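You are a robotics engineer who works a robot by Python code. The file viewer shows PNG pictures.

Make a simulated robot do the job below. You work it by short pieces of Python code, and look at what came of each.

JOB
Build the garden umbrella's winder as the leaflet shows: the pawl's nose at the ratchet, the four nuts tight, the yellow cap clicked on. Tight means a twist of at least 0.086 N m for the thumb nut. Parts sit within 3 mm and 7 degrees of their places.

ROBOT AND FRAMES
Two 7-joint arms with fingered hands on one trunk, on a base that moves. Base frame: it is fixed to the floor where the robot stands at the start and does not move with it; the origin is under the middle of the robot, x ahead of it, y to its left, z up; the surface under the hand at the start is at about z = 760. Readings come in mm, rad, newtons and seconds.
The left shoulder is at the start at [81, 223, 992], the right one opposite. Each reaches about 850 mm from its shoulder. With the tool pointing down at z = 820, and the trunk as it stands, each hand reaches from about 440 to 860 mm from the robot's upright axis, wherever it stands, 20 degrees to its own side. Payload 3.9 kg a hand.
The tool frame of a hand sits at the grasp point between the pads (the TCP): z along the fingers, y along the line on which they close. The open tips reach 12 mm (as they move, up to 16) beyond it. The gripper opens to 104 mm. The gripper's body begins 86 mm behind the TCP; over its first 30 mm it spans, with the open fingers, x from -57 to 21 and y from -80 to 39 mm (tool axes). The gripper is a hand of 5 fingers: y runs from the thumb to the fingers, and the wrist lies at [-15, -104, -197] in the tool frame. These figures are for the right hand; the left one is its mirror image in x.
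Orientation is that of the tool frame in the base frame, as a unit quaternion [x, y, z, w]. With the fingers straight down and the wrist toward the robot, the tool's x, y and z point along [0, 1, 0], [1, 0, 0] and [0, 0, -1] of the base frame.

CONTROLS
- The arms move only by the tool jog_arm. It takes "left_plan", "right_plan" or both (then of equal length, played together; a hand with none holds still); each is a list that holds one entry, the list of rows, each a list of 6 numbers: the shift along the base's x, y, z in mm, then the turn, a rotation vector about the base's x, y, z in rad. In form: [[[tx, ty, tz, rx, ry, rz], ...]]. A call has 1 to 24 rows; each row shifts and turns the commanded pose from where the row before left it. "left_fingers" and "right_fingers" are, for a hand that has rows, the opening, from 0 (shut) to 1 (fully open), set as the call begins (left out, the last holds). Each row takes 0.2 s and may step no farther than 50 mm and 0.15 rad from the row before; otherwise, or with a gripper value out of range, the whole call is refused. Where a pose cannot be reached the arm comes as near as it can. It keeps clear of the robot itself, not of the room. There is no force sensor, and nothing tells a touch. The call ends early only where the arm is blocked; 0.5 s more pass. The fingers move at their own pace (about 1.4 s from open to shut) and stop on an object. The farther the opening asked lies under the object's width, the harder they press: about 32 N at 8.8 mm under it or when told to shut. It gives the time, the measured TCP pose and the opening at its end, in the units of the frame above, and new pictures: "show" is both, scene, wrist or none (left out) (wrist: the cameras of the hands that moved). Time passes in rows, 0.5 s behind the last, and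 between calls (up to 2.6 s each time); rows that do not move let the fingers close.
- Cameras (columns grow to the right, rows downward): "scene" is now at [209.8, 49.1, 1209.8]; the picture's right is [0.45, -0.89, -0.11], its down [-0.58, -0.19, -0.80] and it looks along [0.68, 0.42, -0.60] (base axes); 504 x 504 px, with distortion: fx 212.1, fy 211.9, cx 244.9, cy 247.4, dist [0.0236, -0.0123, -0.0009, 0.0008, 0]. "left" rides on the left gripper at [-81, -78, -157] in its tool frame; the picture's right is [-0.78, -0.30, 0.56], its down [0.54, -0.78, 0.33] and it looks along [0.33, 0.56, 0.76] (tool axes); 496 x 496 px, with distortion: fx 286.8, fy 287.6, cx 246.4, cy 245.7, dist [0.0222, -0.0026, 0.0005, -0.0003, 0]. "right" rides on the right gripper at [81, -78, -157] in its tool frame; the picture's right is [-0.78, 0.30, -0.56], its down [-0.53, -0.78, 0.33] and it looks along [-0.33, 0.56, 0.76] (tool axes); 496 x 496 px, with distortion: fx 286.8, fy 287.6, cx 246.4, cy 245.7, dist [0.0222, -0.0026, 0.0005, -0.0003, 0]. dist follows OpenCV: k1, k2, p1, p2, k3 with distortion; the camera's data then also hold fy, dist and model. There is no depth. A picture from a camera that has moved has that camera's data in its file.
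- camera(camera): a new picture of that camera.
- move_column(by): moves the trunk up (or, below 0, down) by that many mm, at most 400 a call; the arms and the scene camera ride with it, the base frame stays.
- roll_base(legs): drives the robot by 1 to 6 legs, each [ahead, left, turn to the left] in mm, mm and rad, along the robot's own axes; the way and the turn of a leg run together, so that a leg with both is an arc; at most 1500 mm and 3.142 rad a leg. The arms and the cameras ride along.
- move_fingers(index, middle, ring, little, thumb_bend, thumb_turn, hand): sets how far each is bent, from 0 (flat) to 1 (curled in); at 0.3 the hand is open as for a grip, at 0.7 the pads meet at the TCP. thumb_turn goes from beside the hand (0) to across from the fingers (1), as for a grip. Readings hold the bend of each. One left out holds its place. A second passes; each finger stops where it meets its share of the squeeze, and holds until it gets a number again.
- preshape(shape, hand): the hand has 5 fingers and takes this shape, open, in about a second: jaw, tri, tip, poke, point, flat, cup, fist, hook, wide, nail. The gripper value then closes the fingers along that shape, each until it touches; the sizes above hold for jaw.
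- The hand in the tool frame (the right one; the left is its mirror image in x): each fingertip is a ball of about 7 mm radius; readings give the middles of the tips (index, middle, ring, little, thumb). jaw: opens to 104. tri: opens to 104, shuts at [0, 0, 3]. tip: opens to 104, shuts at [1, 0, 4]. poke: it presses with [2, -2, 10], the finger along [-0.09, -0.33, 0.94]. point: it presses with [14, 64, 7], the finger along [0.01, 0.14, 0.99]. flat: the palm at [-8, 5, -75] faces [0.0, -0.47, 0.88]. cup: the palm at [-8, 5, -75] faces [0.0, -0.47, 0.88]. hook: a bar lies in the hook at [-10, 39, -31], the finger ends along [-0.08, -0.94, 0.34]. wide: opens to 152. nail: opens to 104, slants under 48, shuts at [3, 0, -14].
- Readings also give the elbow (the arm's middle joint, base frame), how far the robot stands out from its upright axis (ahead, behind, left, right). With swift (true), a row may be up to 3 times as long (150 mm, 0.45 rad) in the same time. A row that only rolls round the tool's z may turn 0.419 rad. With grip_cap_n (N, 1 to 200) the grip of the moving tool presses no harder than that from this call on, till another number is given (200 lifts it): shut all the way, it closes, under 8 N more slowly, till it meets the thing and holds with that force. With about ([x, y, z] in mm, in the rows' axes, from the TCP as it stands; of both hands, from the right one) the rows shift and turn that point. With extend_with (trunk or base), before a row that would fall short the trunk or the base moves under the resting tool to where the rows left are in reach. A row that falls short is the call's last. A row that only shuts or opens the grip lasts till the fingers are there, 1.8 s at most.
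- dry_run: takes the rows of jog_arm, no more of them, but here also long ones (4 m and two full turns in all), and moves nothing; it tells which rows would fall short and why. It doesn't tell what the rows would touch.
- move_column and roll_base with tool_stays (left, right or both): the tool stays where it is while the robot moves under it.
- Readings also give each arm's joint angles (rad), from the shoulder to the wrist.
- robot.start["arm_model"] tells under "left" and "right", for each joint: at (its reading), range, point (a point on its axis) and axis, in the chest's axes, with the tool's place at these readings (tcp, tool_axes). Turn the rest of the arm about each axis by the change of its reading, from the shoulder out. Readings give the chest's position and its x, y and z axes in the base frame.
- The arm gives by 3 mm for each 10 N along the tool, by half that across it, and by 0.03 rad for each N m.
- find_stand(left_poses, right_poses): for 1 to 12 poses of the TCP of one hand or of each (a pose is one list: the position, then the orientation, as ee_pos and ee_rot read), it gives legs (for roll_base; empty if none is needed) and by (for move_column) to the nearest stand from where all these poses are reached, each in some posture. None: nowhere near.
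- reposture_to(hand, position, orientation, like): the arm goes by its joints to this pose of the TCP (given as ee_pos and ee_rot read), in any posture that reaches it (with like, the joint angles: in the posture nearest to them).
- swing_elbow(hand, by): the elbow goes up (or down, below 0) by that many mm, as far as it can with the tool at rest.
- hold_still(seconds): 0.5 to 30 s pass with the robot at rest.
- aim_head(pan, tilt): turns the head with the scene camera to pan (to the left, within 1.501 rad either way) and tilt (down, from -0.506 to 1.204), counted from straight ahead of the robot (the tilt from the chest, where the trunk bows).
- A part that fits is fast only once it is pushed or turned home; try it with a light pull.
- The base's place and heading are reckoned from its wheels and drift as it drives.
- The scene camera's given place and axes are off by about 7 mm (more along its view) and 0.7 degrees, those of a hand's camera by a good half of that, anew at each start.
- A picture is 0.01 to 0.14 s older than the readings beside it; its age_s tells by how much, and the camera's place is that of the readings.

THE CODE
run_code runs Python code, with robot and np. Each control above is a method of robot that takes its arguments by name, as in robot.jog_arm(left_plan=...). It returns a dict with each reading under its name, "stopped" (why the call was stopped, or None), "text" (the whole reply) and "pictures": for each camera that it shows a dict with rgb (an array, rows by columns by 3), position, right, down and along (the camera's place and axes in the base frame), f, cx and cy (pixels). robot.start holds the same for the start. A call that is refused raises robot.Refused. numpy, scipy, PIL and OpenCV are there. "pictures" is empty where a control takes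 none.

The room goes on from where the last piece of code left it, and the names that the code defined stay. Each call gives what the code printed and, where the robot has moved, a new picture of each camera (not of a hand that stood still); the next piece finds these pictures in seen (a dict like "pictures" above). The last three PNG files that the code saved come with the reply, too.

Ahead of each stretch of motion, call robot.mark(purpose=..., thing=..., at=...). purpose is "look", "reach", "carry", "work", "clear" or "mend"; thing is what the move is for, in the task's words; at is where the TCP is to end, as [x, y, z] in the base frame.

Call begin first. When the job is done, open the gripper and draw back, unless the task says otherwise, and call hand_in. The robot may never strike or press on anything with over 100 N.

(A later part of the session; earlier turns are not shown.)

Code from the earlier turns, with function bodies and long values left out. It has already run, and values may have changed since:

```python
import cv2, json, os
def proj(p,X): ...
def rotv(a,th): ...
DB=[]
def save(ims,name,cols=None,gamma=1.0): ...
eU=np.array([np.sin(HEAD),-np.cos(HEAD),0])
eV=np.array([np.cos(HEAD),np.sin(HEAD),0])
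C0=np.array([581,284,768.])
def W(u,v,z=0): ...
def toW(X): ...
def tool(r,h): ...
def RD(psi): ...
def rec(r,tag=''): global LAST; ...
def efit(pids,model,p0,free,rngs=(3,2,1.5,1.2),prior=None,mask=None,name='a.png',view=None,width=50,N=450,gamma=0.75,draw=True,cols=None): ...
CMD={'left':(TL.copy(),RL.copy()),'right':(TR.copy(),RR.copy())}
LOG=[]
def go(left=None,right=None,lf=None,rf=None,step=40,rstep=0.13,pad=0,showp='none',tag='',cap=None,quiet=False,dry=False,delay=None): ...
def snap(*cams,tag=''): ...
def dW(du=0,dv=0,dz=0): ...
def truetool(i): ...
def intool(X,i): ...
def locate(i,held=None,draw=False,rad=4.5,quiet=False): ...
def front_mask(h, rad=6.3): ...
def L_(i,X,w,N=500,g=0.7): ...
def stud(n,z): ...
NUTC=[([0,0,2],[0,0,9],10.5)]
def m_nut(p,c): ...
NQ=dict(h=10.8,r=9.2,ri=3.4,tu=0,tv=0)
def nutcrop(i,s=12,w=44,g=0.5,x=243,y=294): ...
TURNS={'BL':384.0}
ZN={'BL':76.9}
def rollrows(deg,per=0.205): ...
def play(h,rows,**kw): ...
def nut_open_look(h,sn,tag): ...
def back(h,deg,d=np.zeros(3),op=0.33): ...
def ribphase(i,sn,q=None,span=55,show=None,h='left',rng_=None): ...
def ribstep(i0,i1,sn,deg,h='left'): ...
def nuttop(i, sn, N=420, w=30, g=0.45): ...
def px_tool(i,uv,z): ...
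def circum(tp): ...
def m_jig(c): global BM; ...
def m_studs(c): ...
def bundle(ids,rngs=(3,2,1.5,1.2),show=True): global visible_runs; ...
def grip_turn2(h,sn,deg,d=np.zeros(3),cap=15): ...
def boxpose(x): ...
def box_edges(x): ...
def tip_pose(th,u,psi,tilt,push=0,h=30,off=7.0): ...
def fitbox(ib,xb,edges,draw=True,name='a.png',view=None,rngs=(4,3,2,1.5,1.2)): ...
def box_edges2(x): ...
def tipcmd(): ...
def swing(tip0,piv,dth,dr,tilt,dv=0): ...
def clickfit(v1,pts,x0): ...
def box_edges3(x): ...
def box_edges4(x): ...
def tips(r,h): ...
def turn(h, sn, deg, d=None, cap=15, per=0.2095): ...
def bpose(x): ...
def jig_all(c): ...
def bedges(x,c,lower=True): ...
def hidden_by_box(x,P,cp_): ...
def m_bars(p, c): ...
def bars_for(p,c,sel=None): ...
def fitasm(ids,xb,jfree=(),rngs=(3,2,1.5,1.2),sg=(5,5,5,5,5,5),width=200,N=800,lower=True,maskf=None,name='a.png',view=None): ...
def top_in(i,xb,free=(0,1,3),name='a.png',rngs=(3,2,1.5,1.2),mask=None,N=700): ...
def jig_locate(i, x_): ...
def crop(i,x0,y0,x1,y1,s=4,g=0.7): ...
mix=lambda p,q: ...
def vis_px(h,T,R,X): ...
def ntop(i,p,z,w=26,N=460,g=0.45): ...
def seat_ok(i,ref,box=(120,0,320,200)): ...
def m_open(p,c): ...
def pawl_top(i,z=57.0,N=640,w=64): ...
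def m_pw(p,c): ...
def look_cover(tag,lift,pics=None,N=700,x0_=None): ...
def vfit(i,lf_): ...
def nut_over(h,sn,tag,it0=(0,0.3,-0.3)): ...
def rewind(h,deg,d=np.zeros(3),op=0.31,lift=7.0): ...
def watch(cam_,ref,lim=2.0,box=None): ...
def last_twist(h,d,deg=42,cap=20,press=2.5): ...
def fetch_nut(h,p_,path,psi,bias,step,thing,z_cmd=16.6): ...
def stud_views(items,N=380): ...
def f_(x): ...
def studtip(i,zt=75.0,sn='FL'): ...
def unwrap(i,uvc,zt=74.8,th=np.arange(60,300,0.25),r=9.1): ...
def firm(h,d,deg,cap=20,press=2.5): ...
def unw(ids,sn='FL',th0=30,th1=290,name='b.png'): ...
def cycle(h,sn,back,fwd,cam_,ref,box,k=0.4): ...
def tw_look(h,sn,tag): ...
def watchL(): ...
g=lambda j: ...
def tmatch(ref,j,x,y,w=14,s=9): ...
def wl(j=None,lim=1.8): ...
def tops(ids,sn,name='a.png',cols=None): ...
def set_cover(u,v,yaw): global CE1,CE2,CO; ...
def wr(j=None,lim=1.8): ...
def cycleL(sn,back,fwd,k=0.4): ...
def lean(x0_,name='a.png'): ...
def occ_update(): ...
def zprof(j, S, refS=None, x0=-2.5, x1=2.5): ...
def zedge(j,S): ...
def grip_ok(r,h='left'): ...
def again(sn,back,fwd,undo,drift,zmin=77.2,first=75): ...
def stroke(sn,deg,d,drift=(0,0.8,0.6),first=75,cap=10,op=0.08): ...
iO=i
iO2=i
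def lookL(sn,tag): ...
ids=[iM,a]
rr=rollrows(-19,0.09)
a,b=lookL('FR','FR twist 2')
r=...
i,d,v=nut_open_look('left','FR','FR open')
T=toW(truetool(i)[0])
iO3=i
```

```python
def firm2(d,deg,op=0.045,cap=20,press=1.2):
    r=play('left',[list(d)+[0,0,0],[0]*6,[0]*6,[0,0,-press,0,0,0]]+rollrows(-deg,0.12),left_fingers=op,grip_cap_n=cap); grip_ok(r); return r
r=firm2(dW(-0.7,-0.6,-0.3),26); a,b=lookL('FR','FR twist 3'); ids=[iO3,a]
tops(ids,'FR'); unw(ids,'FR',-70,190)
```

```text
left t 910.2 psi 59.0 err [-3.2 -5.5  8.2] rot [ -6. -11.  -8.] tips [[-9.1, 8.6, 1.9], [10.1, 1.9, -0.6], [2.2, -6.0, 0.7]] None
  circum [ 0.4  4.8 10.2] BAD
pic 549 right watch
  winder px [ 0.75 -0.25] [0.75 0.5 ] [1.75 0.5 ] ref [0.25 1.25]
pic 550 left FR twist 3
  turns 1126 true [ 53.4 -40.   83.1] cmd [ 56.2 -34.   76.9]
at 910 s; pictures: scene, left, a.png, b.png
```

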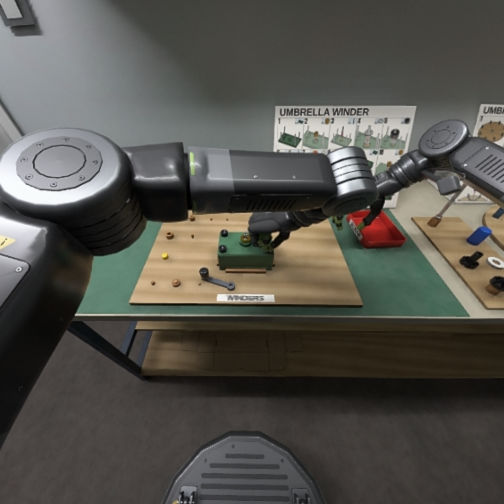

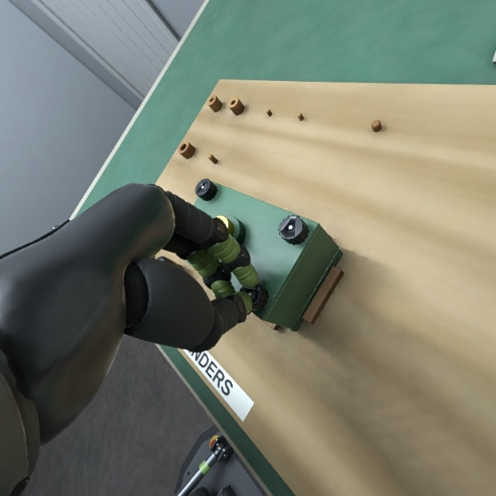

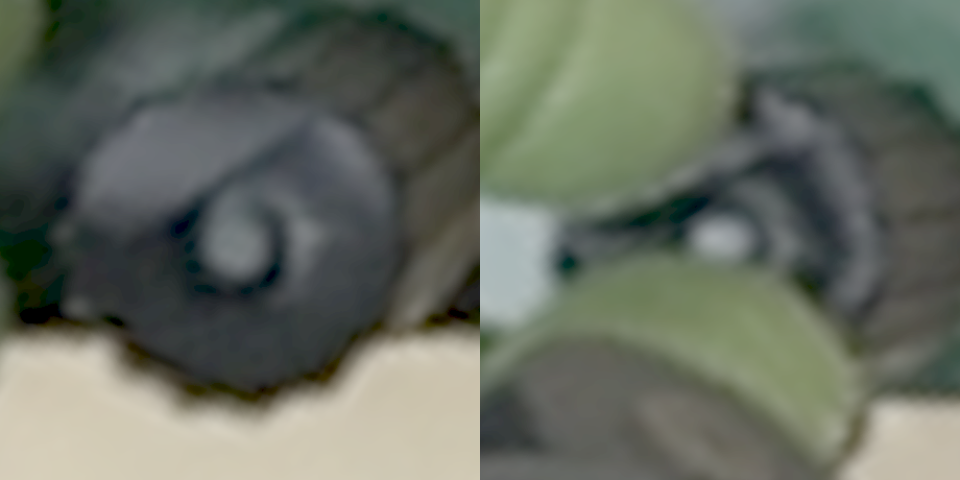

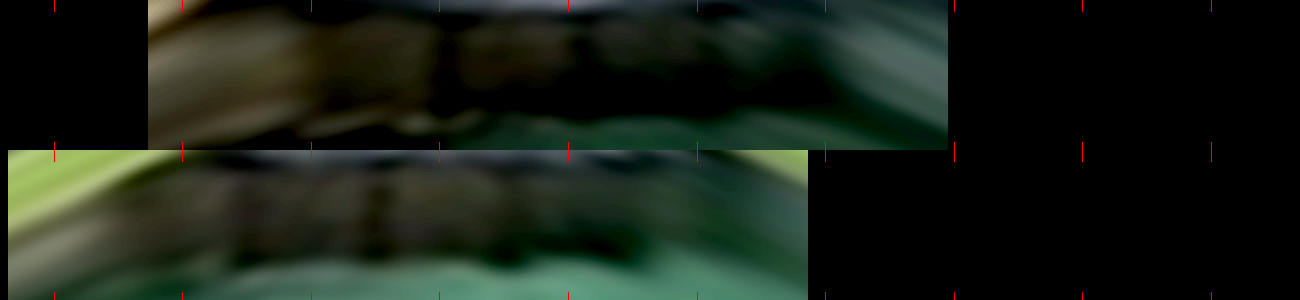

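```python
def RT(psi,tilt=3.5): return RD(psi)@rotv(np.array([1.,0,0]),np.radians(-tilt))
Rr=RT(78); print((Rr@np.array([0,-13,3.]))[2],(Rr@np.array([0,10.5,4.3]))[2])
go(left=[(W(56.4,-33.6,85),RD(62)),(W(56.4,-33.6,84),Rr),(W(56.4,-33.6,77.2),None),(W(56.4,-33.6,75),RT(30))],step=10,rstep=0.3,dry=True)
r=play('left',[[0,0,3,0,0,0],[0,0,3,0,0,0],[0,0,2,0,0,0]],left_fingers=0.31)
r=go(left=[(W(56.4,-33.6,84),Rr),(W(56.4,-33.6,77.3),None)],step=[4,3.4],rstep=0.12); wr()
i,d,v=nut_open_look('left','FR','FR open tilted'); T=toW(truetool(i)[0]); print(toW(CMD['left'][0]).round(1),T.round(1)); iO4=i; save([v],'b.png'); tops([iO3,iO4],'FR')
```

```text
-3.78803540921874 -3.6509699680980305
6 rows every row is in reach
left fingertips at the last pose, as now bent (base frame): [[561.0, 223.0, 839.0], [546.0, 233.0, 841.0], [528.0, 240.0, 906.0], [520.0, 249.0, 911.0], [544.0, 223.0, 839.0]]
left t 911.3 psi 59.0 err [-2.5 -6.3 -2.1] rot [-5.  3. -8.] tips [[-9.3, 23.3, 4.4], [7.5, 23.9, 4.0], [-1.5, -25.6, 3.0]] None
left t 912.6 W [ 54.3 -39.7  74.8] psi 77.7 tilt 3.1 w 33.3 q [2.1, -0.272, -1.838, 1.007, 1.583, -2.019, 2.51] stopped None
   err(meas-cmd) uvz [-2.1 -6.1 -2.5] rot mrad [-7.  1. -5.] tips [[-9.3, 23.3, 4.4], [8.4, 22.5, 3.8], [-0.6, -23.4, 2.7]]
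pic 551 right watch
  winder px [ 0.75 -0.5 ] [0.25 0.5 ] [1.5  0.25] ref [-0.25  0.5 ]
pic 552 left FR open tilted
u=54.36(0.10) v=-37.32(0.07) | med res px 0.19
nut in tool [-1.8  0.6  0.7] correction [0.  1.8 0.3]
[ 56.4 -33.6  77.3] [ 54.6 -39.2  75.4]
at 913 s; pictures: scene, left, b.png, a.png
```

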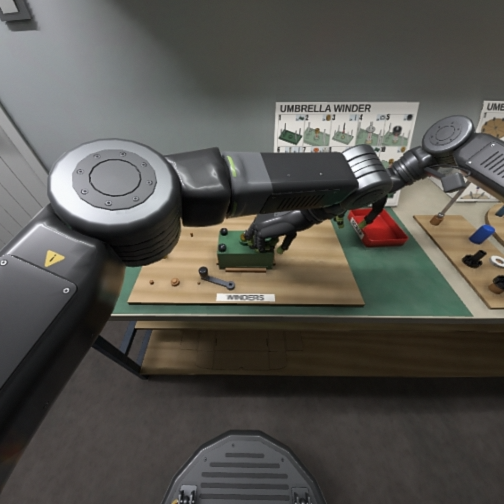

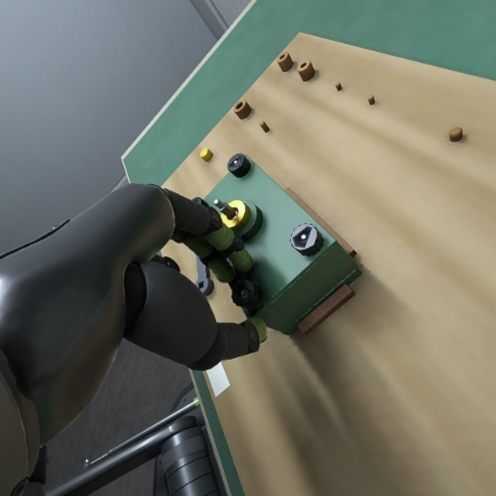

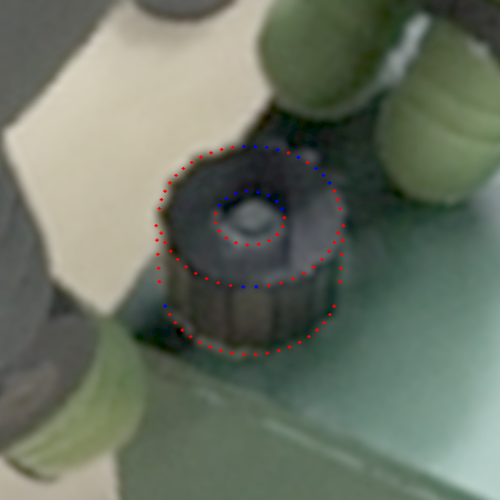

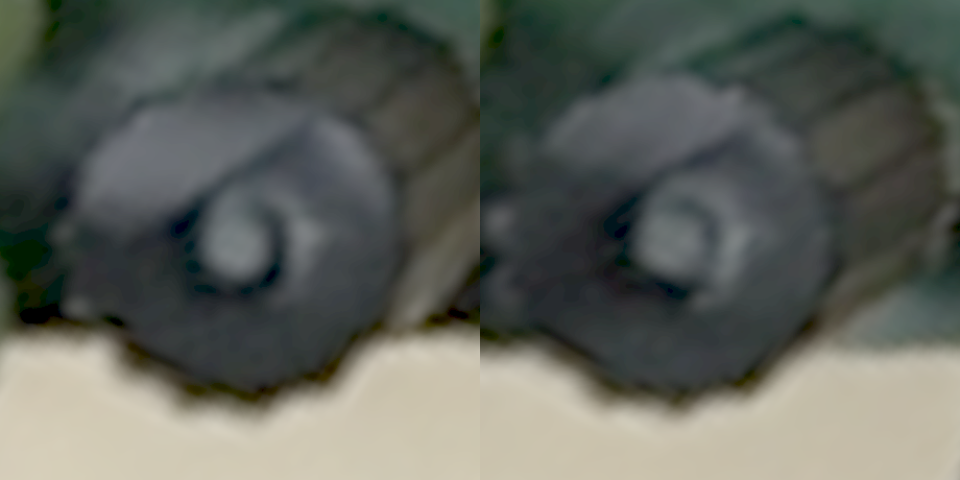

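```python
r=firm2(dW(0,0.8,-0.2),16,op=0.055,cap=16,press=1.4); a,b=lookL('FR','FR twist 4'); ids=[iO4,a]
tops(ids,'FR'); unw(ids,'FR',-70,190)
```

```text
left t 915.3 psi 62.0 err [-1.5 -8.8  0.4] rot [-6.  4. -7.] tips [[-10.0, 11.8, 4.0], [9.0, 4.9, 2.1], [1.9, -9.0, 2.0]] None
  circum [-2.5  2.7 11.7] BAD
pic 553 right watch
  winder px [ 0.75 -0.25] [0.75 0.75] [1.5  0.75] ref [0.25 0.75]
pic 554 left FR twist 4
  turns 1126 true [ 54.6 -39.8  75.4] cmd [ 56.4 -32.8  75.7]
at 917 s; pictures: scene, left, a.png, b.png
```

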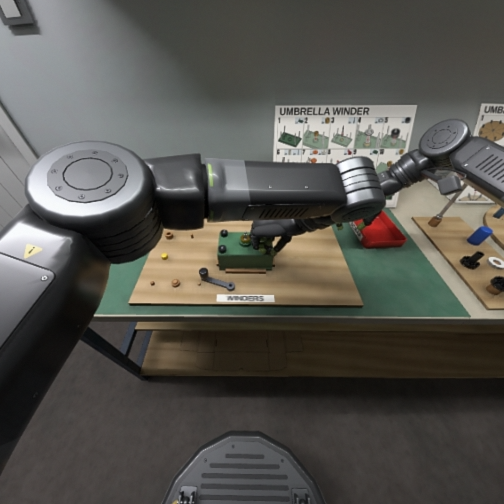

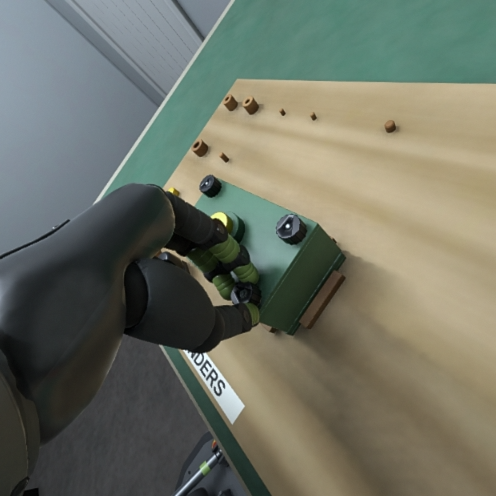

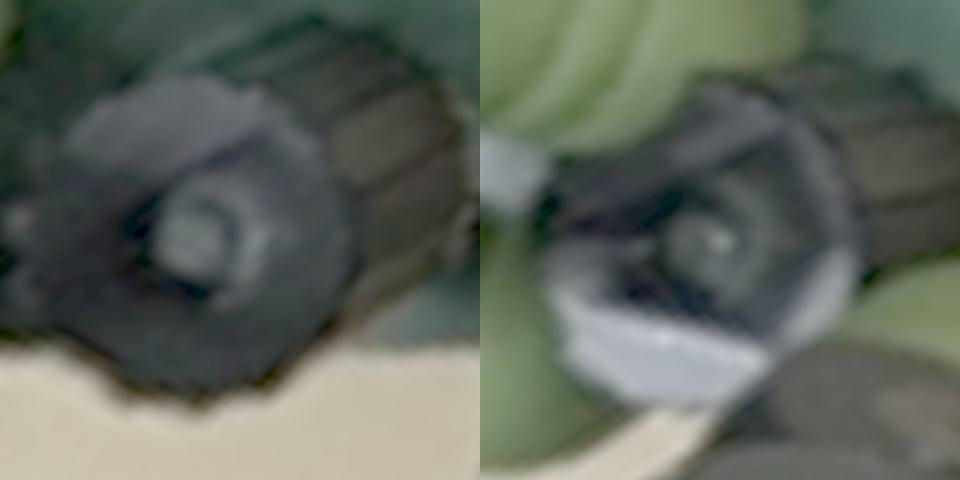

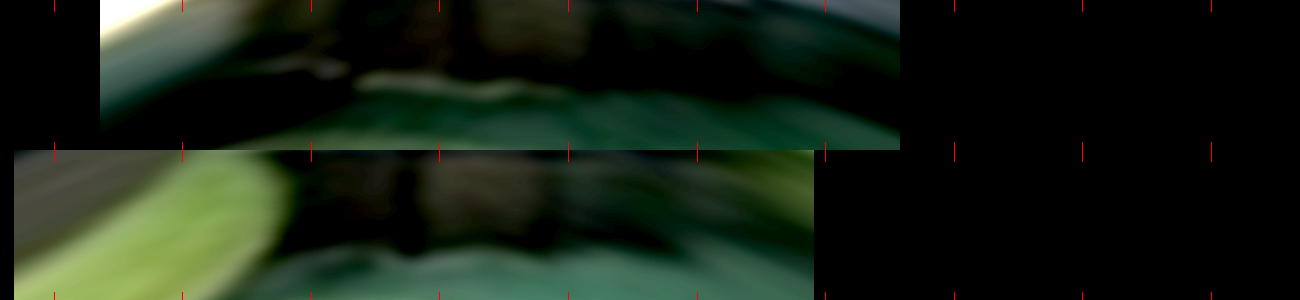

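```python
B=[];Y=[]
for h,cm,rr in LOG[-140:]:
    if rr.get('left_shape')=='tri': B.append(rr['left_bend']); tp=rr['left_fingertips']; Y.append([tp[0][1],tp[1][1],tp[4][1]])
B=np.array(B);Y=np.array(Y)
for k,kb in ((0,0),(1,1),(2,4)):
    pf=np.polyfit(Y[:,k],B[:,kb],1); print(k,pf,[(y,round(np.polyval(pf,y),3)) for y in ((6.5,8.5,10.5) if k<2 else (-10,-11.5,-13.5))])
print(r['left_bend'],r['left_fingertips'],r['left_gripper_width'])
for h,cm,rr in LOG[-30:]:
    if h=='left': print(rr['t'],rr['left_bend'],rr['left_gripper_width'],[rr['left_fingertips'][j] for j in (0,1,4)])
```

```text
0 [-0.00726551  0.73925417] [(6.5, np.float64(0.692)), (8.5, np.float64(0.677)), (10.5, np.float64(0.663))]
1 [-0.00751944  0.74953789] [(6.5, np.float64(0.701)), (8.5, np.float64(0.686)), (10.5, np.float64(0.671))]
2 [0.00690814 0.73978746] [(-10, np.float64(0.671)), (-11.5, np.float64(0.66)), (-13.5, np.float64(0.647))]
[0.65, 0.71, 0.99, 1.0, 0.67, 1.0] [[-10.0, 11.8, 4.0], [9.0, 4.9, 2.1], [23.9, -6.7, -60.5], [37.0, -7.1, -67.3], [1.9, -9.0, 2.0]] 7.7
819.1 [0.57, 0.57, 0.95, 0.96, 0.58, 1.0] 31.5 [[-9.2, 22.8, 3.8], [8.6, 22.6, 4.5], [-0.2, -24.0, 2.9]]
825.1 [0.72, 0.72, 1.0, 1.0, 0.74, 1.0] 0.8 [[-8.2, 0.0, 2.2], [10.6, 1.6, 0.6], [0.1, 3.4, -1.7]]
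830.8 [0.72, 0.73, 1.0, 1.0, 0.75, 1.0] 0.1 [[-7.8, -1.7, 1.3], [10.5, -0.3, 1.1], [-0.9, 3.2, -1.0]]
833.2 [0.73, 0.74, 1.0, 1.0, 0.74, 1.0] 0.1 [[-7.7, -4.6, 0.6], [8.9, -5.1, 0.5], [0.0, 4.0, -0.4]]
834.8 [0.72, 0.73, 1.0, 1.0, 0.71, 1.0] 0.1 [[-7.7, -0.4, 2.3], [9.0, -3.1, -0.1], [-1.1, 5.3, -0.7]]
837.0 [0.72, 0.74, 1.0, 1.0, 0.71, 1.0] 0.1 [[-7.1, -0.1, 2.1], [9.5, -4.1, 0.4], [0.6, 5.8, -0.7]]
846.6 [0.58, 0.58, 0.95, 0.96, 0.57, 1.0] 30.9 [[-8.4, 22.9, 3.9], [8.5, 22.6, 3.7], [-0.4, -23.9, 3.2]]
847.4 [0.58, 0.58, 0.95, 0.96, 0.57, 1.0] 30.9 [[-8.4, 22.9, 3.9], [8.5, 22.6, 3.7], [-0.4, -23.9, 3.2]]
849.9 [0.65, 0.66, 1.0, 1.0, 0.64, 1.0] 11.7 [[-9.2, 11.4, 4.6], [8.5, 11.9, 3.5], [-0.3, -15.1, 2.9]]
853.3 [0.67, 0.67, 1.0, 1.0, 0.64, 1.0] 13.0 [[-8.5, 10.4, 4.4], [8.0, 10.9, 2.5], [-1.7, -14.6, 3.2]]
858.4 [0.58, 0.58, 0.95, 0.96, 0.57, 1.0] 33.4 [[-9.3, 23.5, 4.5], [8.7, 22.9, 3.8], [-1.0, -24.8, 2.9]]
860.8 [0.66, 0.67, 1.0, 1.0, 0.65, 1.0] 12.9 [[-8.3, 13.2, 3.8], [9.3, 12.4, 4.5], [0.4, -14.3, 2.8]]
864.1 [0.66, 0.68, 1.0, 1.0, 0.65, 1.0] 12.3 [[-7.9, 11.2, 4.5], [9.0, 10.7, 3.5], [1.0, -14.1, 2.7]]
869.4 [0.58, 0.58, 0.95, 0.96, 0.58, 1.0] 32.4 [[-8.5, 23.5, 4.3], [9.3, 23.1, 4.8], [0.7, -23.9, 2.9]]
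872.8 [0.68, 0.69, 1.0, 1.0, 0.66, 1.0] 7.2 [[-8.0, 9.8, 4.6], [8.7, 8.9, 4.0], [0.3, -12.3, 1.9]]
876.0 [0.7, 0.7, 1.0, 1.0, 0.67, 1.0] 2.6 [[-9.4, 6.0, 4.4], [9.1, 6.6, 3.8], [-0.7, -11.2, 3.3]]
877.9 [0.58, 0.57, 0.95, 0.96, 0.58, 1.0] 32.3 [[-9.6, 23.6, 3.9], [8.0, 24.0, 3.8], [0.0, -23.5, 3.2]]
881.9 [0.58, 0.57, 0.95, 0.96, 0.58, 1.0] 32.3 [[-9.6, 23.6, 3.9], [8.0, 24.0, 3.8], [0.0, -23.5, 3.2]]
884.9 [0.65, 0.67, 1.0, 1.0, 0.65, 1.0] 12.1 [[-8.7, 14.7, 3.8], [10.3, 11.3, 3.3], [0.1, -12.7, 2.1]]
888.2 [0.67, 0.68, 1.0, 1.0, 0.67, 1.0] 10.2 [[-7.8, 12.1, 3.3], [8.8, 11.0, 2.9], [-1.1, -11.5, 3.8]]
893.4 [0.57, 0.58, 0.95, 0.96, 0.57, 1.0] 32.4 [[-8.9, 23.3, 3.9], [9.0, 22.9, 3.8], [-0.8, -24.2, 3.3]]
896.9 [0.68, 0.69, 1.0, 1.0, 0.67, 1.0] 7.9 [[-9.2, 9.4, 3.4], [8.8, 9.2, 4.5], [0.0, -11.0, 2.3]]
899.0 [0.67, 0.67, 0.96, 0.97, 0.67, 1.0] 6.7 [[-9.3, 9.8, 3.6], [9.1, 11.2, 3.9], [0.4, -13.1, 2.6]]
901.4 [0.66, 0.67, 0.98, 0.99, 0.68, 1.0] 4.6 [[-8.8, 10.2, 5.4], [9.6, 10.2, 5.4], [-1.1, -13.7, 3.9]]
903.4 [0.67, 0.68, 0.96, 0.97, 0.67, 1.0] 4.4 [[-8.6, 8.2, 3.7], [8.3, 8.9, 5.7], [-3.8, -13.4, 3.3]]
907.4 [0.58, 0.58, 0.95, 0.96, 0.59, 1.0] 31.4 [[-8.3, 22.6, 4.1], [9.0, 23.0, 4.0], [-1.5, -24.8, 2.3]]
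910.2 [0.7, 0.73, 1.0, 1.0, 0.68, 1.0] 6.1 [[-9.1, 8.6, 1.9], [10.1, 1.9, -0.6], [2.2, -6.0, 0.7]]
911.3 [0.57, 0.57, 0.95, 0.96, 0.57, 1.0] 34.2 [[-9.3, 23.3, 4.4], [7.5, 23.9, 4.0], [-1.5, -25.6, 3.0]]
912.6 [0.58, 0.58, 0.95, 0.96, 0.57, 1.0] 33.3 [[-9.3, 23.3, 4.4], [8.4, 22.5, 3.8], [-0.6, -23.4, 2.7]]
915.3 [0.65, 0.71, 0.99, 1.0, 0.67, 1.0] 7.7 [[-10.0, 11.8, 4.0], [9.0, 4.9, 2.1], [1.9, -9.0, 2.0]]
at 917 s; pictures: none, as the robot has not moved
```

```python
r=rec(robot.move_fingers(index=0.69,middle=0.68,thumb_bend=0.68,hand='left')); print(r['left_bend'],[r['left_fingertips'][j] for j in (0,1,4)],(toW(tool(r,'left')[0])-toW(CMD['left'][0])).round(1))
R=CMD['left'][1]; sh=R@np.array([-1.2,0,0]); sh[2]=0; rr=rollrows(-26,0.12)
r=play('left',[list(sh)+[0,0,0]]+rr); print(r['left_bend']); grip_ok(r); a,b=lookL('FR','FR twist 5'); ids.append(a)
tops(ids,'FR'); unw(ids,'FR',-100,160)
```

```text
[0.67, 0.68, 0.96, 0.97, 0.68, 1.0] [[-6.7, 9.6, 5.9], [11.5, 9.7, 3.9], [0.6, -13.2, 4.6]] [-2.8 -4.9  0.7]
left t 921.7 psi 36.0 err [-2.6 -5.6  1.3] rot [-7. -6. -6.] tips [[-5.8, 8.2, 5.2], [11.5, 9.7, 3.9], [-0.1, -13.7, 4.6]] None
[0.66, 0.68, 0.96, 0.97, 0.68, 1.0]
  circum [ 3.7 -0.5 12.9] BAD
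pic 555 right watch
  winder px [ 0.  -0.5] [-0.25 -0.25] [ 0.25 -0.25] ref [0.25 0.25]
pic 556 left FR twist 5
  turns 1126 true [ 54.7 -35.9  76. ] cmd [ 57.  -31.7  75.7]
at 923 s; pictures: scene, left, a.png, b.png
```

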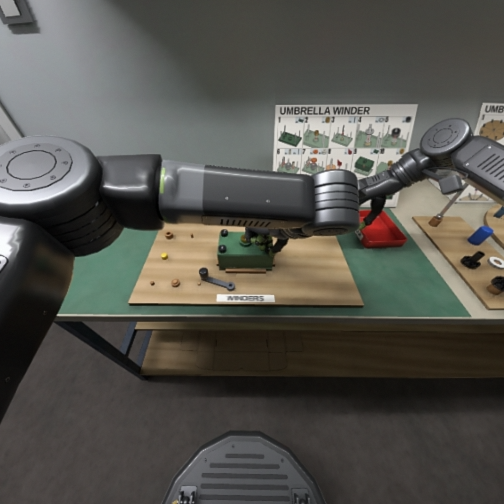

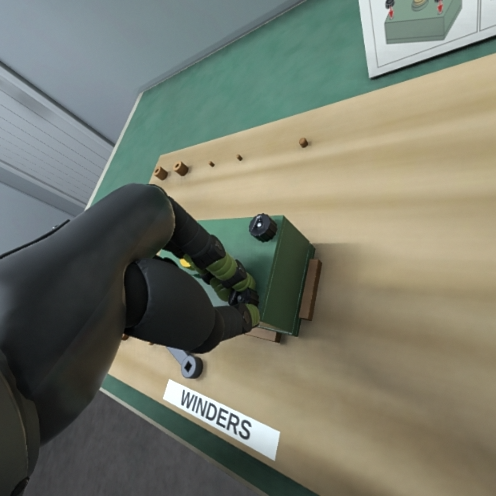

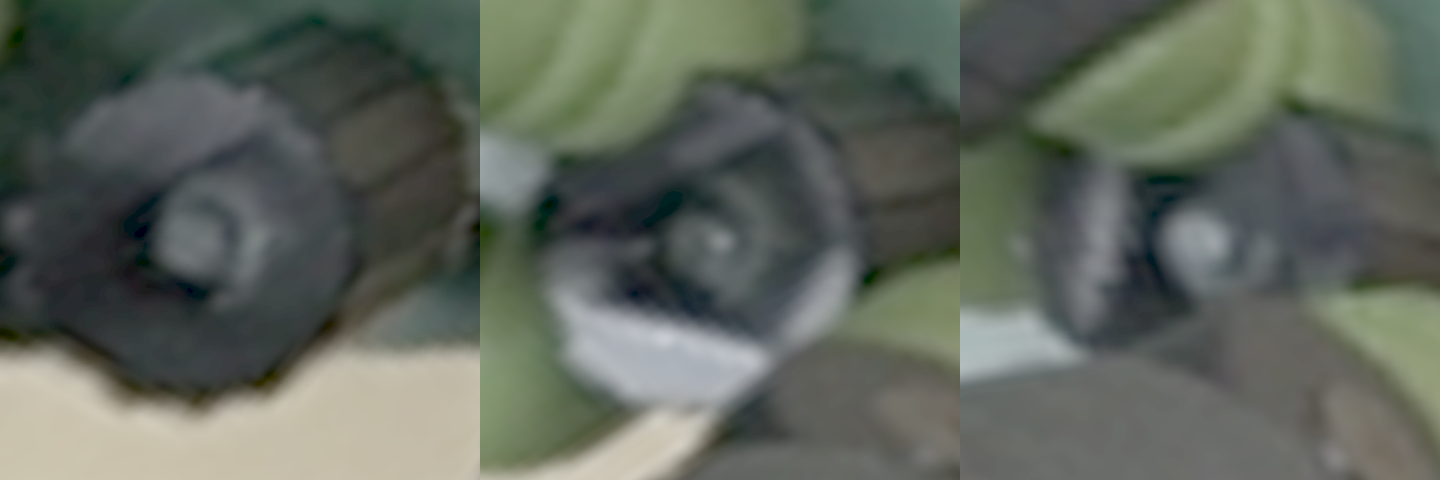

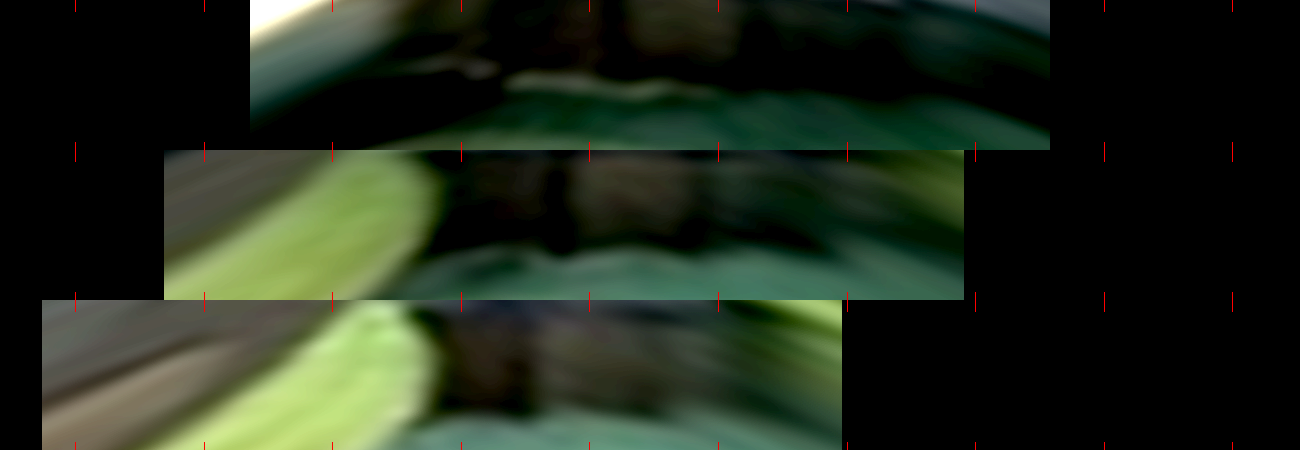

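```python
r=play('left',[[0,0,1.1,0,0,0],[0,0,1.1,0,0,0]],grip_cap_n=24)
r=rec(robot.move_fingers(index=0.59,middle=0.50,thumb_bend=0.60,hand='left')); print(r['left_bend'],r['left_fingertips'])
b=wr(); i,d,v=nut_open_look('left','FR','FR open jaw'); T=toW(truetool(i)[0]); print(toW(CMD['left'][0]).round(1),T.round(1)); iO5=i; locate(b,quiet=True)
save([v['rgb'],L_(b,stud('FR',72),60,500,0.55)['rgb']],'b.png'); tops([iO3,iO4,iO5],'FR')
```

```text
left t 923.7 psi 36.0 err [-2.3 -4.4 -1.6] rot [ -7.  -1. -10.] tips [[-3.8, 8.3, 4.5], [11.6, 11.2, 3.4], [-1.0, -13.0, 4.3]] None
[0.56, 0.5, 0.96, 0.97, 0.6, 1.0] [[-6.1, 18.0, 7.3], [12.4, 33.1, 3.8], [24.9, -7.4, -56.5], [37.5, -8.3, -63.6], [0.5, -20.6, 2.2]]
pic 557 right watch
  winder px [0.5 0. ] [0.25 0.25] [1.   0.25] ref [0.25 0.25]
pic 558 left FR open jaw
u=53.74(0.06) v=-36.95(0.06) | med res px 0.15
nut in tool [0.9 0.8 2. ] correction [-1.1  0.  -1.1]
[ 57.  -31.7  77.9] [ 55.  -37.2  76.8]
at 925 s; pictures: scene, left, b.png, a.png
```

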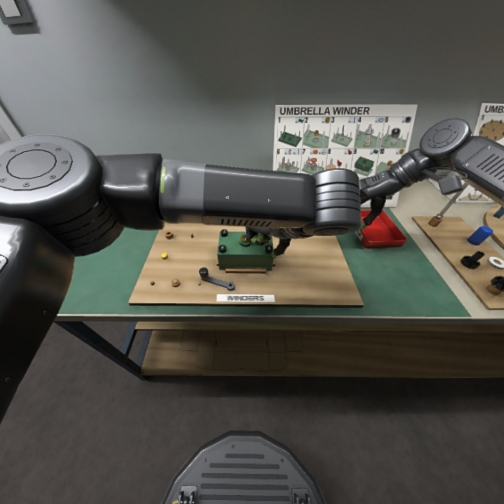

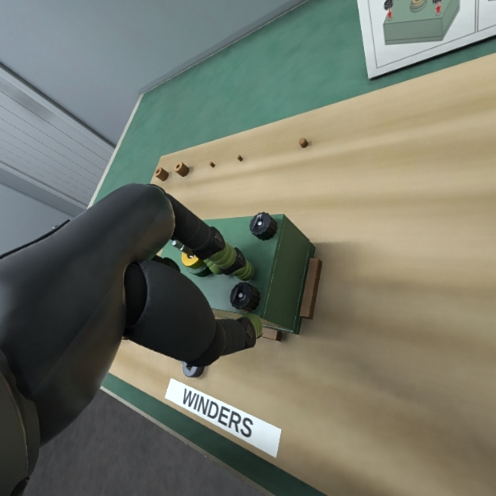

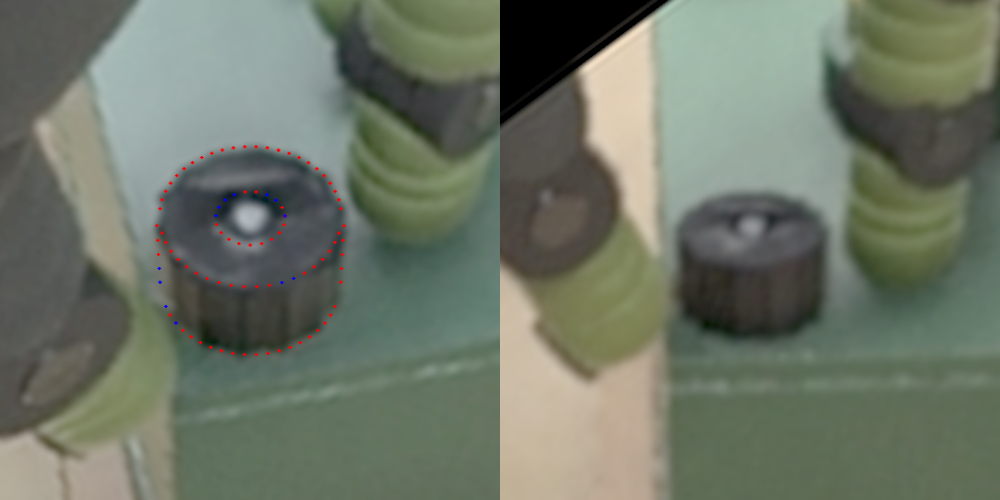

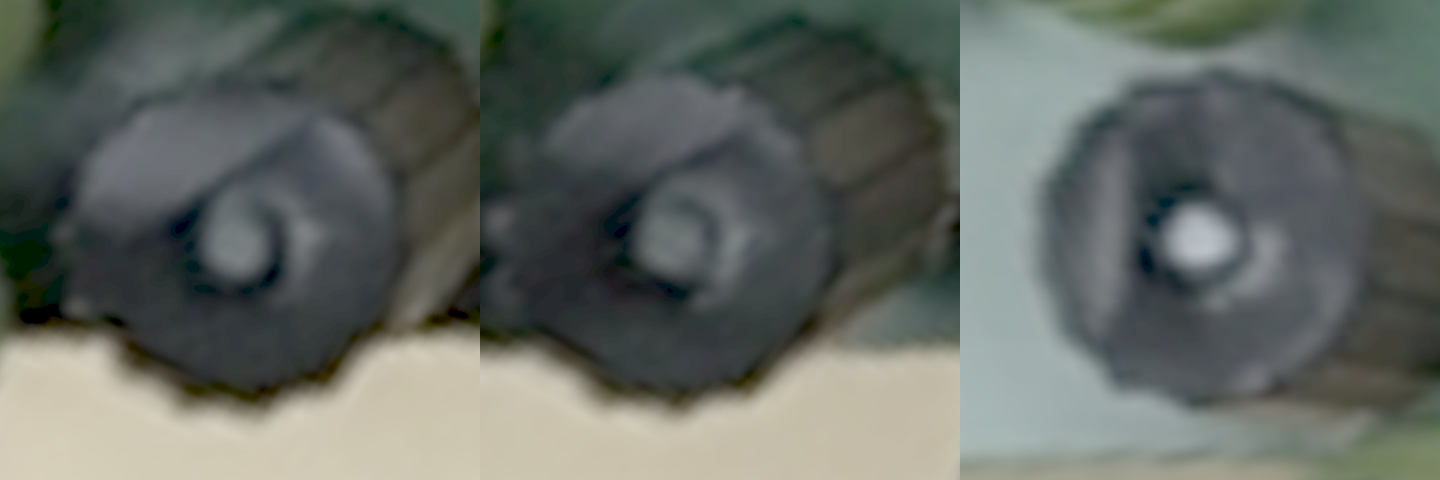

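```python
R=CMD['left'][1]; sh=R@np.array([3.9,0.5,0]); sh[2]=0.4
r=play('left',[list(sh/2)+[0,0,0]]*2,grip_cap_n=24)
i,d,v=nut_open_look('left','FR','FR set'); iO6=i
r=rec(robot.move_fingers(index=0.72,thumb_bend=0.70,hand='left')); print(r['left_bend'],[r['left_fingertips'][j] for j in (0,1,4)],(toW(tool(r,'left')[0])-toW(CMD['left'][0])).round(1))
a,b=lookL('FR','FR pinched'); print(intool(W(*studtip(a,sn='FR'),74.8),a).round(1)); ids=[iO6,a]
tops(ids,'FR'); save([cv2.resize(nutcrop(a,g=0.45,w=56,s=10),(560,560)),L_(b,stud('FR',72),60,560,0.55)['rgb']],'b.png')
```

```text
left t 926.1 psi 36.0 err [-1.3 -5.7 -2.8] rot [ -2.  -4. -10.] tips [[-6.5, 31.5, 8.2], [10.6, 33.5, 3.6], [0.5, -20.6, 2.2]] None
pic 559 left FR set
u=53.95(0.07) v=-36.56(0.06) | med res px 0.24
nut in tool [-3.   0.1  0.1] correction [2.6 1.6 0.8]
[0.71, 0.5, 0.96, 0.97, 0.7, 1.0] [[-6.3, 4.1, 3.8], [10.6, 33.5, 3.6], [3.8, -8.5, 2.7]] [-3.6 -3.8  4.4]
pic 560 right watch
  winder px [0.5 0. ] [0.25 1.  ] [1.25 0.75] ref [0.25 0.75]
pic 561 left FR pinched
  turns 1126 true [ 48.8 -37.1  82.5] cmd [ 53.5 -33.6  78.3]
[-5.  -3.6  7.5]
at 928 s; pictures: scene, left, a.png, b.png
```

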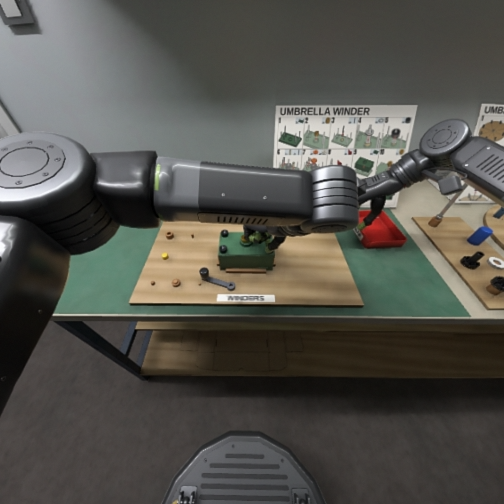

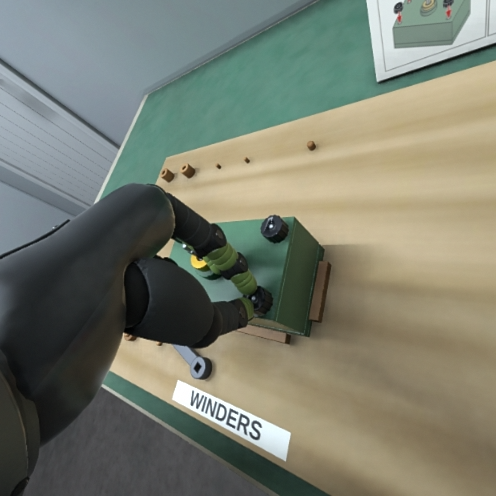

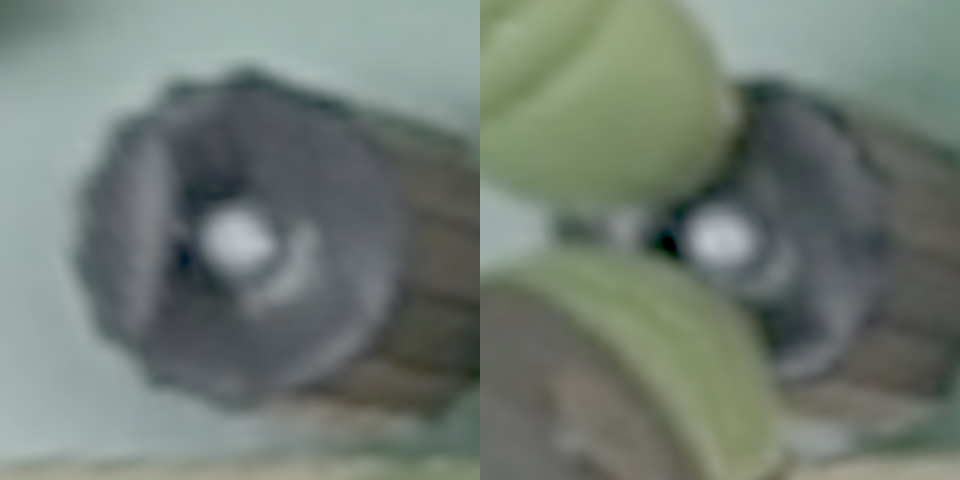

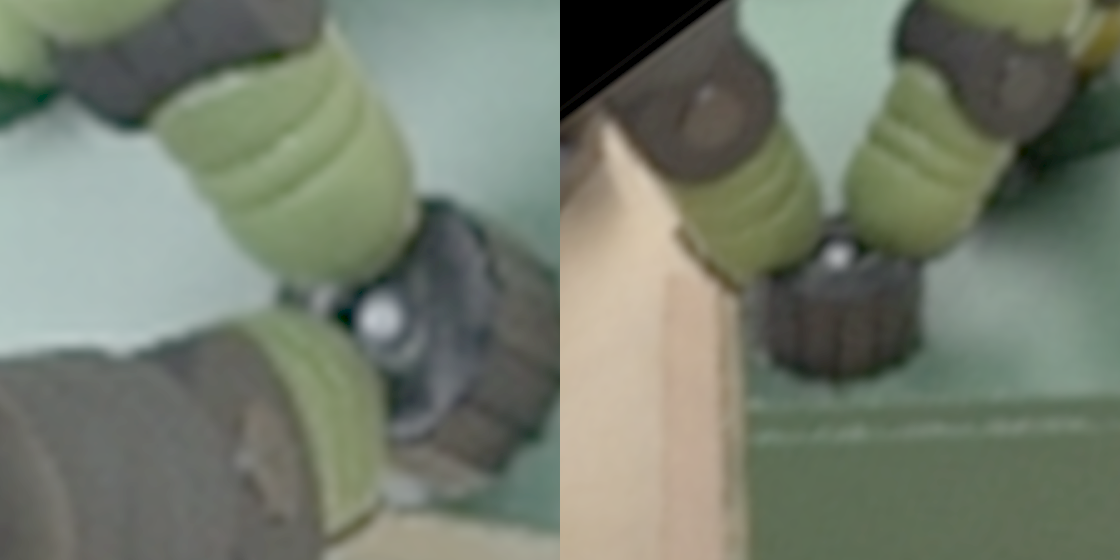

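```python
r=play('left',[[0,0,3.5,0,0,0]]*4,grip_cap_n=20)
r=rec(robot.move_fingers(index=0.70,middle=0.70,thumb_bend=0.69,hand='left')); print(r['left_bend'],r['left_fingertips'],circum(r['left_fingertips']))
b=wr(); i,d,v=nut_open_look('left','FR','FR from above'); T=toW(truetool(i)[0]); print(toW(CMD['left'][0]).round(1),T.round(1)); iO7=i; locate(b,quiet=True)
save([v['rgb'],L_(b,stud('FR',76),60,500,0.55)['rgb']],'b.png'); tops([iO6,iO7],'FR'); unw([iO6,iO7],'FR',-130,130,'c.png')
for h,cm,rr in LOG:
    if h=='left' and 560<rr['t']<622: print(rr['t'],'psi %.0f'%np.degrees(np.arctan2(-(cm[1][:,1]@eU),cm[1][:,1]@eV)),toW(cm[0]).round(1),(toW(tool(rr,'left')[0])-toW(cm[0])).round(1),[rr['left_fingertips'][j] for j in (0,1,4)])
```

```text
left t 929.2 psi 36.0 err [-2.8 -5.4 -3.3] rot [-4.  6. -6.] tips [[-6.7, 3.2, 1.6], [10.6, 33.5, 3.6], [-3.4, -10.4, 5.0]] None
[0.7, 0.69, 0.96, 0.97, 0.68, 1.0] [[-5.8, 7.5, 4.0], [11.2, 7.3, 4.0], [24.9, -7.4, -56.5], [36.0, -7.9, -63.3], [-2.6, -9.6, 3.0]] [ 2.6  0.8 10.8]
pic 562 right watch
  winder px [ 0.25 -0.25] [0.   0.75] [1.  0.5] ref [0.25 0.25]
pic 563 left FR from above
u=54.13(0.10) v=-36.27(0.08) | med res px 0.20
nut in tool [-4.9 -0.6 13.9] correction [  4.    2.8 -13. ]
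[ 53.5 -33.6  92.3] [ 50.3 -39.3  88.7]
563.2 psi -138 [-50.5  18.5  79. ] [-1.7 -1.4 -1.2] [[-7.8, 11.9, 3.9], [7.7, 11.6, 4.4], [-0.1, -14.3, 3.9]]
568.8 psi 105 [-50.5  18.5  78.4] [-1.  -1.7 -0.3] [[-9.3, 23.7, 4.2], [7.8, 22.8, 4.7], [0.0, -23.9, 2.6]]
575.1 psi -138 [-50.8  18.6  78.6] [-2.2 -2.6 -1.1] [[-9.2, 11.4, 3.5], [8.9, 11.9, 4.3], [0.3, -14.9, 2.7]]
580.5 psi 105 [-50.8  18.6  77.9] [-0.8 -2.6 -1.9] [[-8.5, 23.0, 3.3], [7.9, 22.9, 3.7], [0.4, -23.9, 3.5]]
586.3 psi -138 [-50.9  18.6  78.2] [-1.1 -2.4 -1.8] [[-9.0, 11.1, 4.3], [9.0, 10.9, 4.6], [0.1, -14.1, 2.3]]
591.9 psi 105 [-50.9  18.6  77.6] [-1.  -2.  -1.6] [[-8.7, 22.6, 3.6], [8.9, 23.0, 4.0], [0.1, -24.1, 3.5]]
597.4 psi -75 [-50.6  18.5  77.7] [-2.7 -2.   0.7] [[-9.6, 10.3, 5.0], [7.9, 8.8, 3.7], [-3.0, -13.1, 2.8]]
599.6 psi -130 [-50.6  18.5  77.7] [ 2.2 -3.4  1.2] [[-6.9, 2.6, 3.0], [9.6, 9.8, 3.8], [3.6, 5.7, -3.9]]
602.1 psi -130 [-45.1  12.5  77.7] [ 0.5 -3.4 -0.3] [[-6.4, 0.2, 2.6], [7.8, 7.9, 3.3], [1.7, 5.2, -2.2]]
603.6 psi -130 [-43.6  11.3  92.7] [-0.3 -1.4 -1.4] [[-6.6, -3.4, 2.1], [8.9, 7.0, 4.3], [2.6, 3.0, -1.0]]
607.0 psi 30 [-51.3  18.3  77.5] [-1.2 -2.7  0.1] [[-9.0, 22.6, 3.6], [8.3, 23.2, 3.8], [0.5, -23.0, 1.8]]
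610.6 psi -12 [-50.4  18.6  75. ] [-3.6 -0.8  2.1] [[-8.6, 13.3, 4.1], [9.4, 7.1, 3.1], [-8.0, -12.3, 2.1]]
612.1 psi -9 [-50.4  18.6  90. ] [-2.1 -0.3  0.5] [[-9.1, 24.8, 2.8], [9.2, 25.2, 4.3], [-0.7, -24.8, 2.9]]
616.0 psi 40 [-205.6  -63.1   36. ] [-0.9 -3.2 -1.9] [[-9.1, 24.8, 2.8], [9.5, 23.6, 3.5], [-0.7, -24.8, 2.9]]
617.4 psi 40 [-204.4  -64.4   16.6] [-0.3 -2.3  0.1] [[-9.1, 24.8, 2.8], [9.5, 23.6, 3.5], [-0.7, -24.8, 2.9]]
618.5 psi 40 [-205.6  -64.1   15.8] [-2.6 -0.9  1.2] [[-8.7, 13.0, 4.6], [7.7, 13.8, 5.2], [-0.2, -16.4, 4.1]]
at 931 s; pictures: scene, left, b.png, a.png, c.png
```

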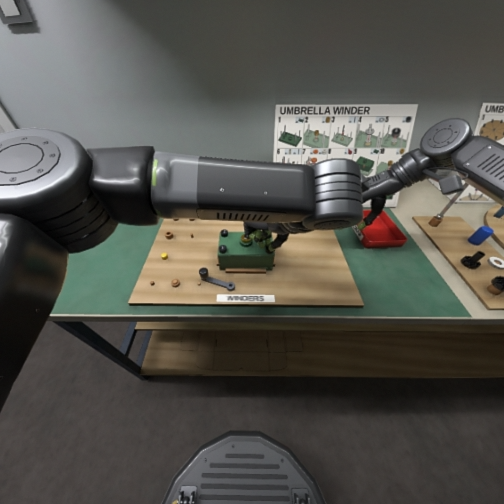

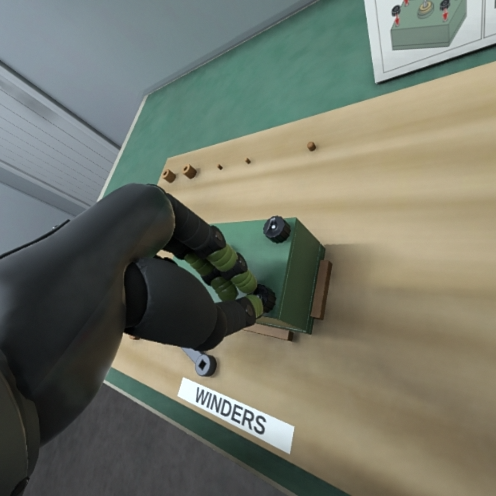

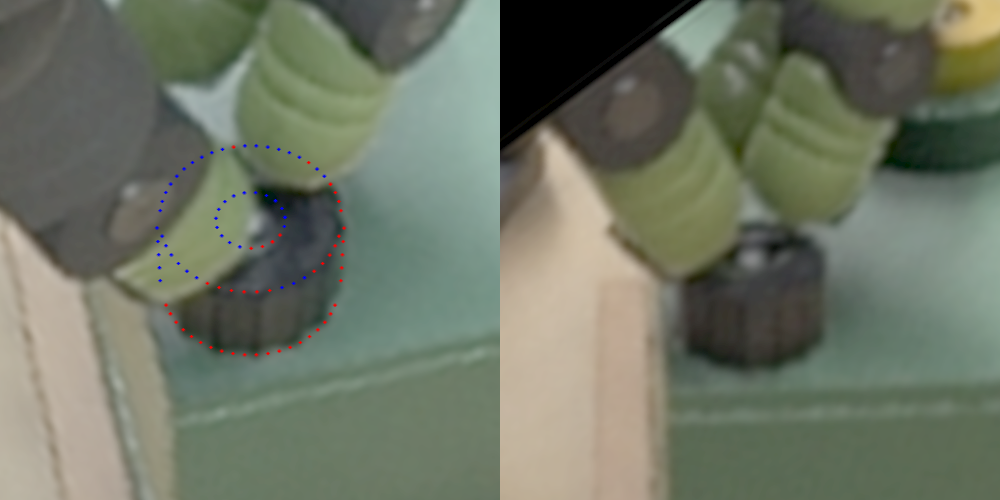

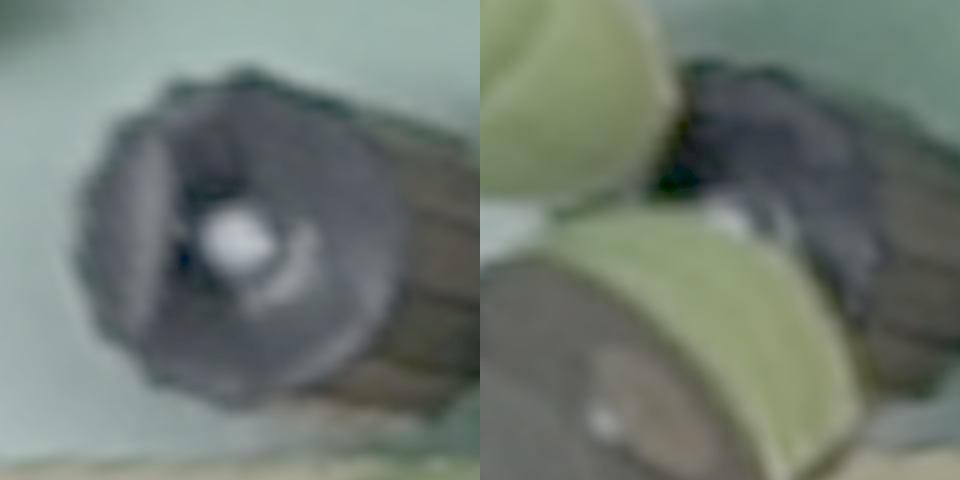

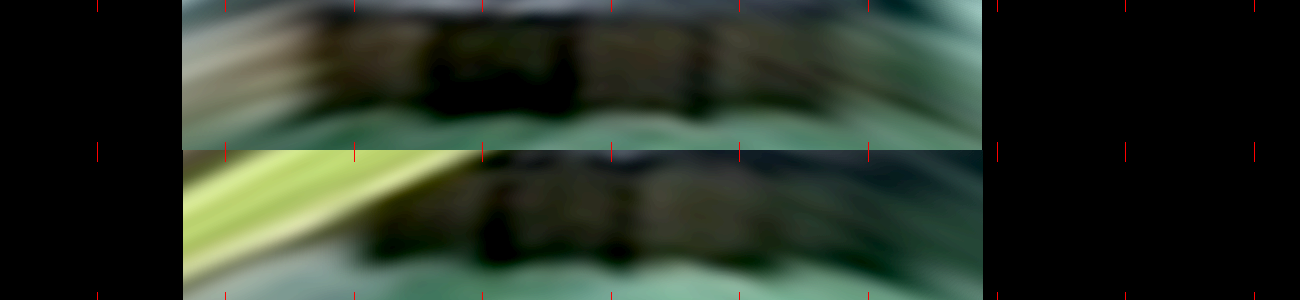

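```python
r=rec(robot.move_fingers(index=0.715,middle=0.71,thumb_bend=0.69,hand='left')); cc=circum(r['left_fingertips']); print(r['left_bend'],r['left_fingertips'],cc)
SOCK=np.array([2.7,0.0,9.0])
T,R=truetool(iO7); Xn=W(54.1,-36.4,74.8); d=Xn-(T+R@SOCK); print(toW(C0+d)); dz=d[2]; d[2]=0
r=play('left',[list(d/2)+[0,0,0]]*2+[[0,0,(dz+0.5)/2,0,0,0]]*2)
def sock_look(sn,tag,draw=True):
    b=wr(lim=3); a,=snap('left',tag=tag); locate(a,('left',NUTC),quiet=True); locate(b,quiet=True); S=toW(stud(sn,0))
    q,vs=efit([a],m_nut,dict(NQ,u=S[0],v=S[1],z=74.8),['u','v'],mask=lambda c,e: front_mask('left')(c,e)*tipmask_all(c,e,a),rngs=(2,1.5,1.2),width=50,N=500,name=None,gamma=0.5)
    X=W(q['u'],q['v'],74.8); print('  nut in tool',intool(X,a).round(1),'model',intool(stud(sn,74.8),a).round(1),'true',toW(truetool(a)[0]).round(1),'cmd',toW(CMD['left'][0]).round(1))
    save([vs[0]['rgb'],L_(b,stud(sn,76),60,500,0.55)['rgb']],'b.png'); return a,b,q
def tipmask_all(c,e,a):
    T,R=truetool(a); tp=np.array(DB[a]['read']['left_fingertips']); w=np.ones(len(e))
    for k in (0,1,4):
        X=T+R@tp[k]; uv=proj(c,X[None])[0]; rad=c['f']*9.0/np.linalg.norm(X-c['position']); w*=np.linalg.norm(e-uv,axis=1)>rad
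    return w
a,b,q=sock_look('FR','FR socket'); iS0=a; qS0=q
```

```text
[0.71, 0.71, 0.96, 0.97, 0.68, 1.0] [[-5.8, 4.9, 2.7], [10.8, 5.4, 1.6], [24.9, -7.4, -56.5], [36.0, -7.9, -63.3], [-2.6, -9.6, 3.0]] [ 2.7 -0.3  9.9]
[ 6.29423748  4.02350046 -4.88323703]
left t 932.7 psi 36.0 err [-1.7 -5.3 -1.3] rot [-5. -0. -8.] tips [[-5.5, 4.5, 2.6], [10.8, 5.4, 1.6], [-2.6, -9.6, 3.0]] None
pic 564 right watch
  winder px [ 0.5  -0.25] [0.25 0.75] [1.25 0.5 ] ref [0.   0.25]
pic 565 left FR socket
u=54.91(0.15) v=-38.44(0.25) | med res px 0.24
  nut in tool [ 3.8 -1.9 10.9] model [ 2.9 -0.5 11. ] true [ 57.2 -35.3  85.8] cmd [ 59.8 -29.6  87.9]
at 933 s; pictures: scene, left, b.png
```

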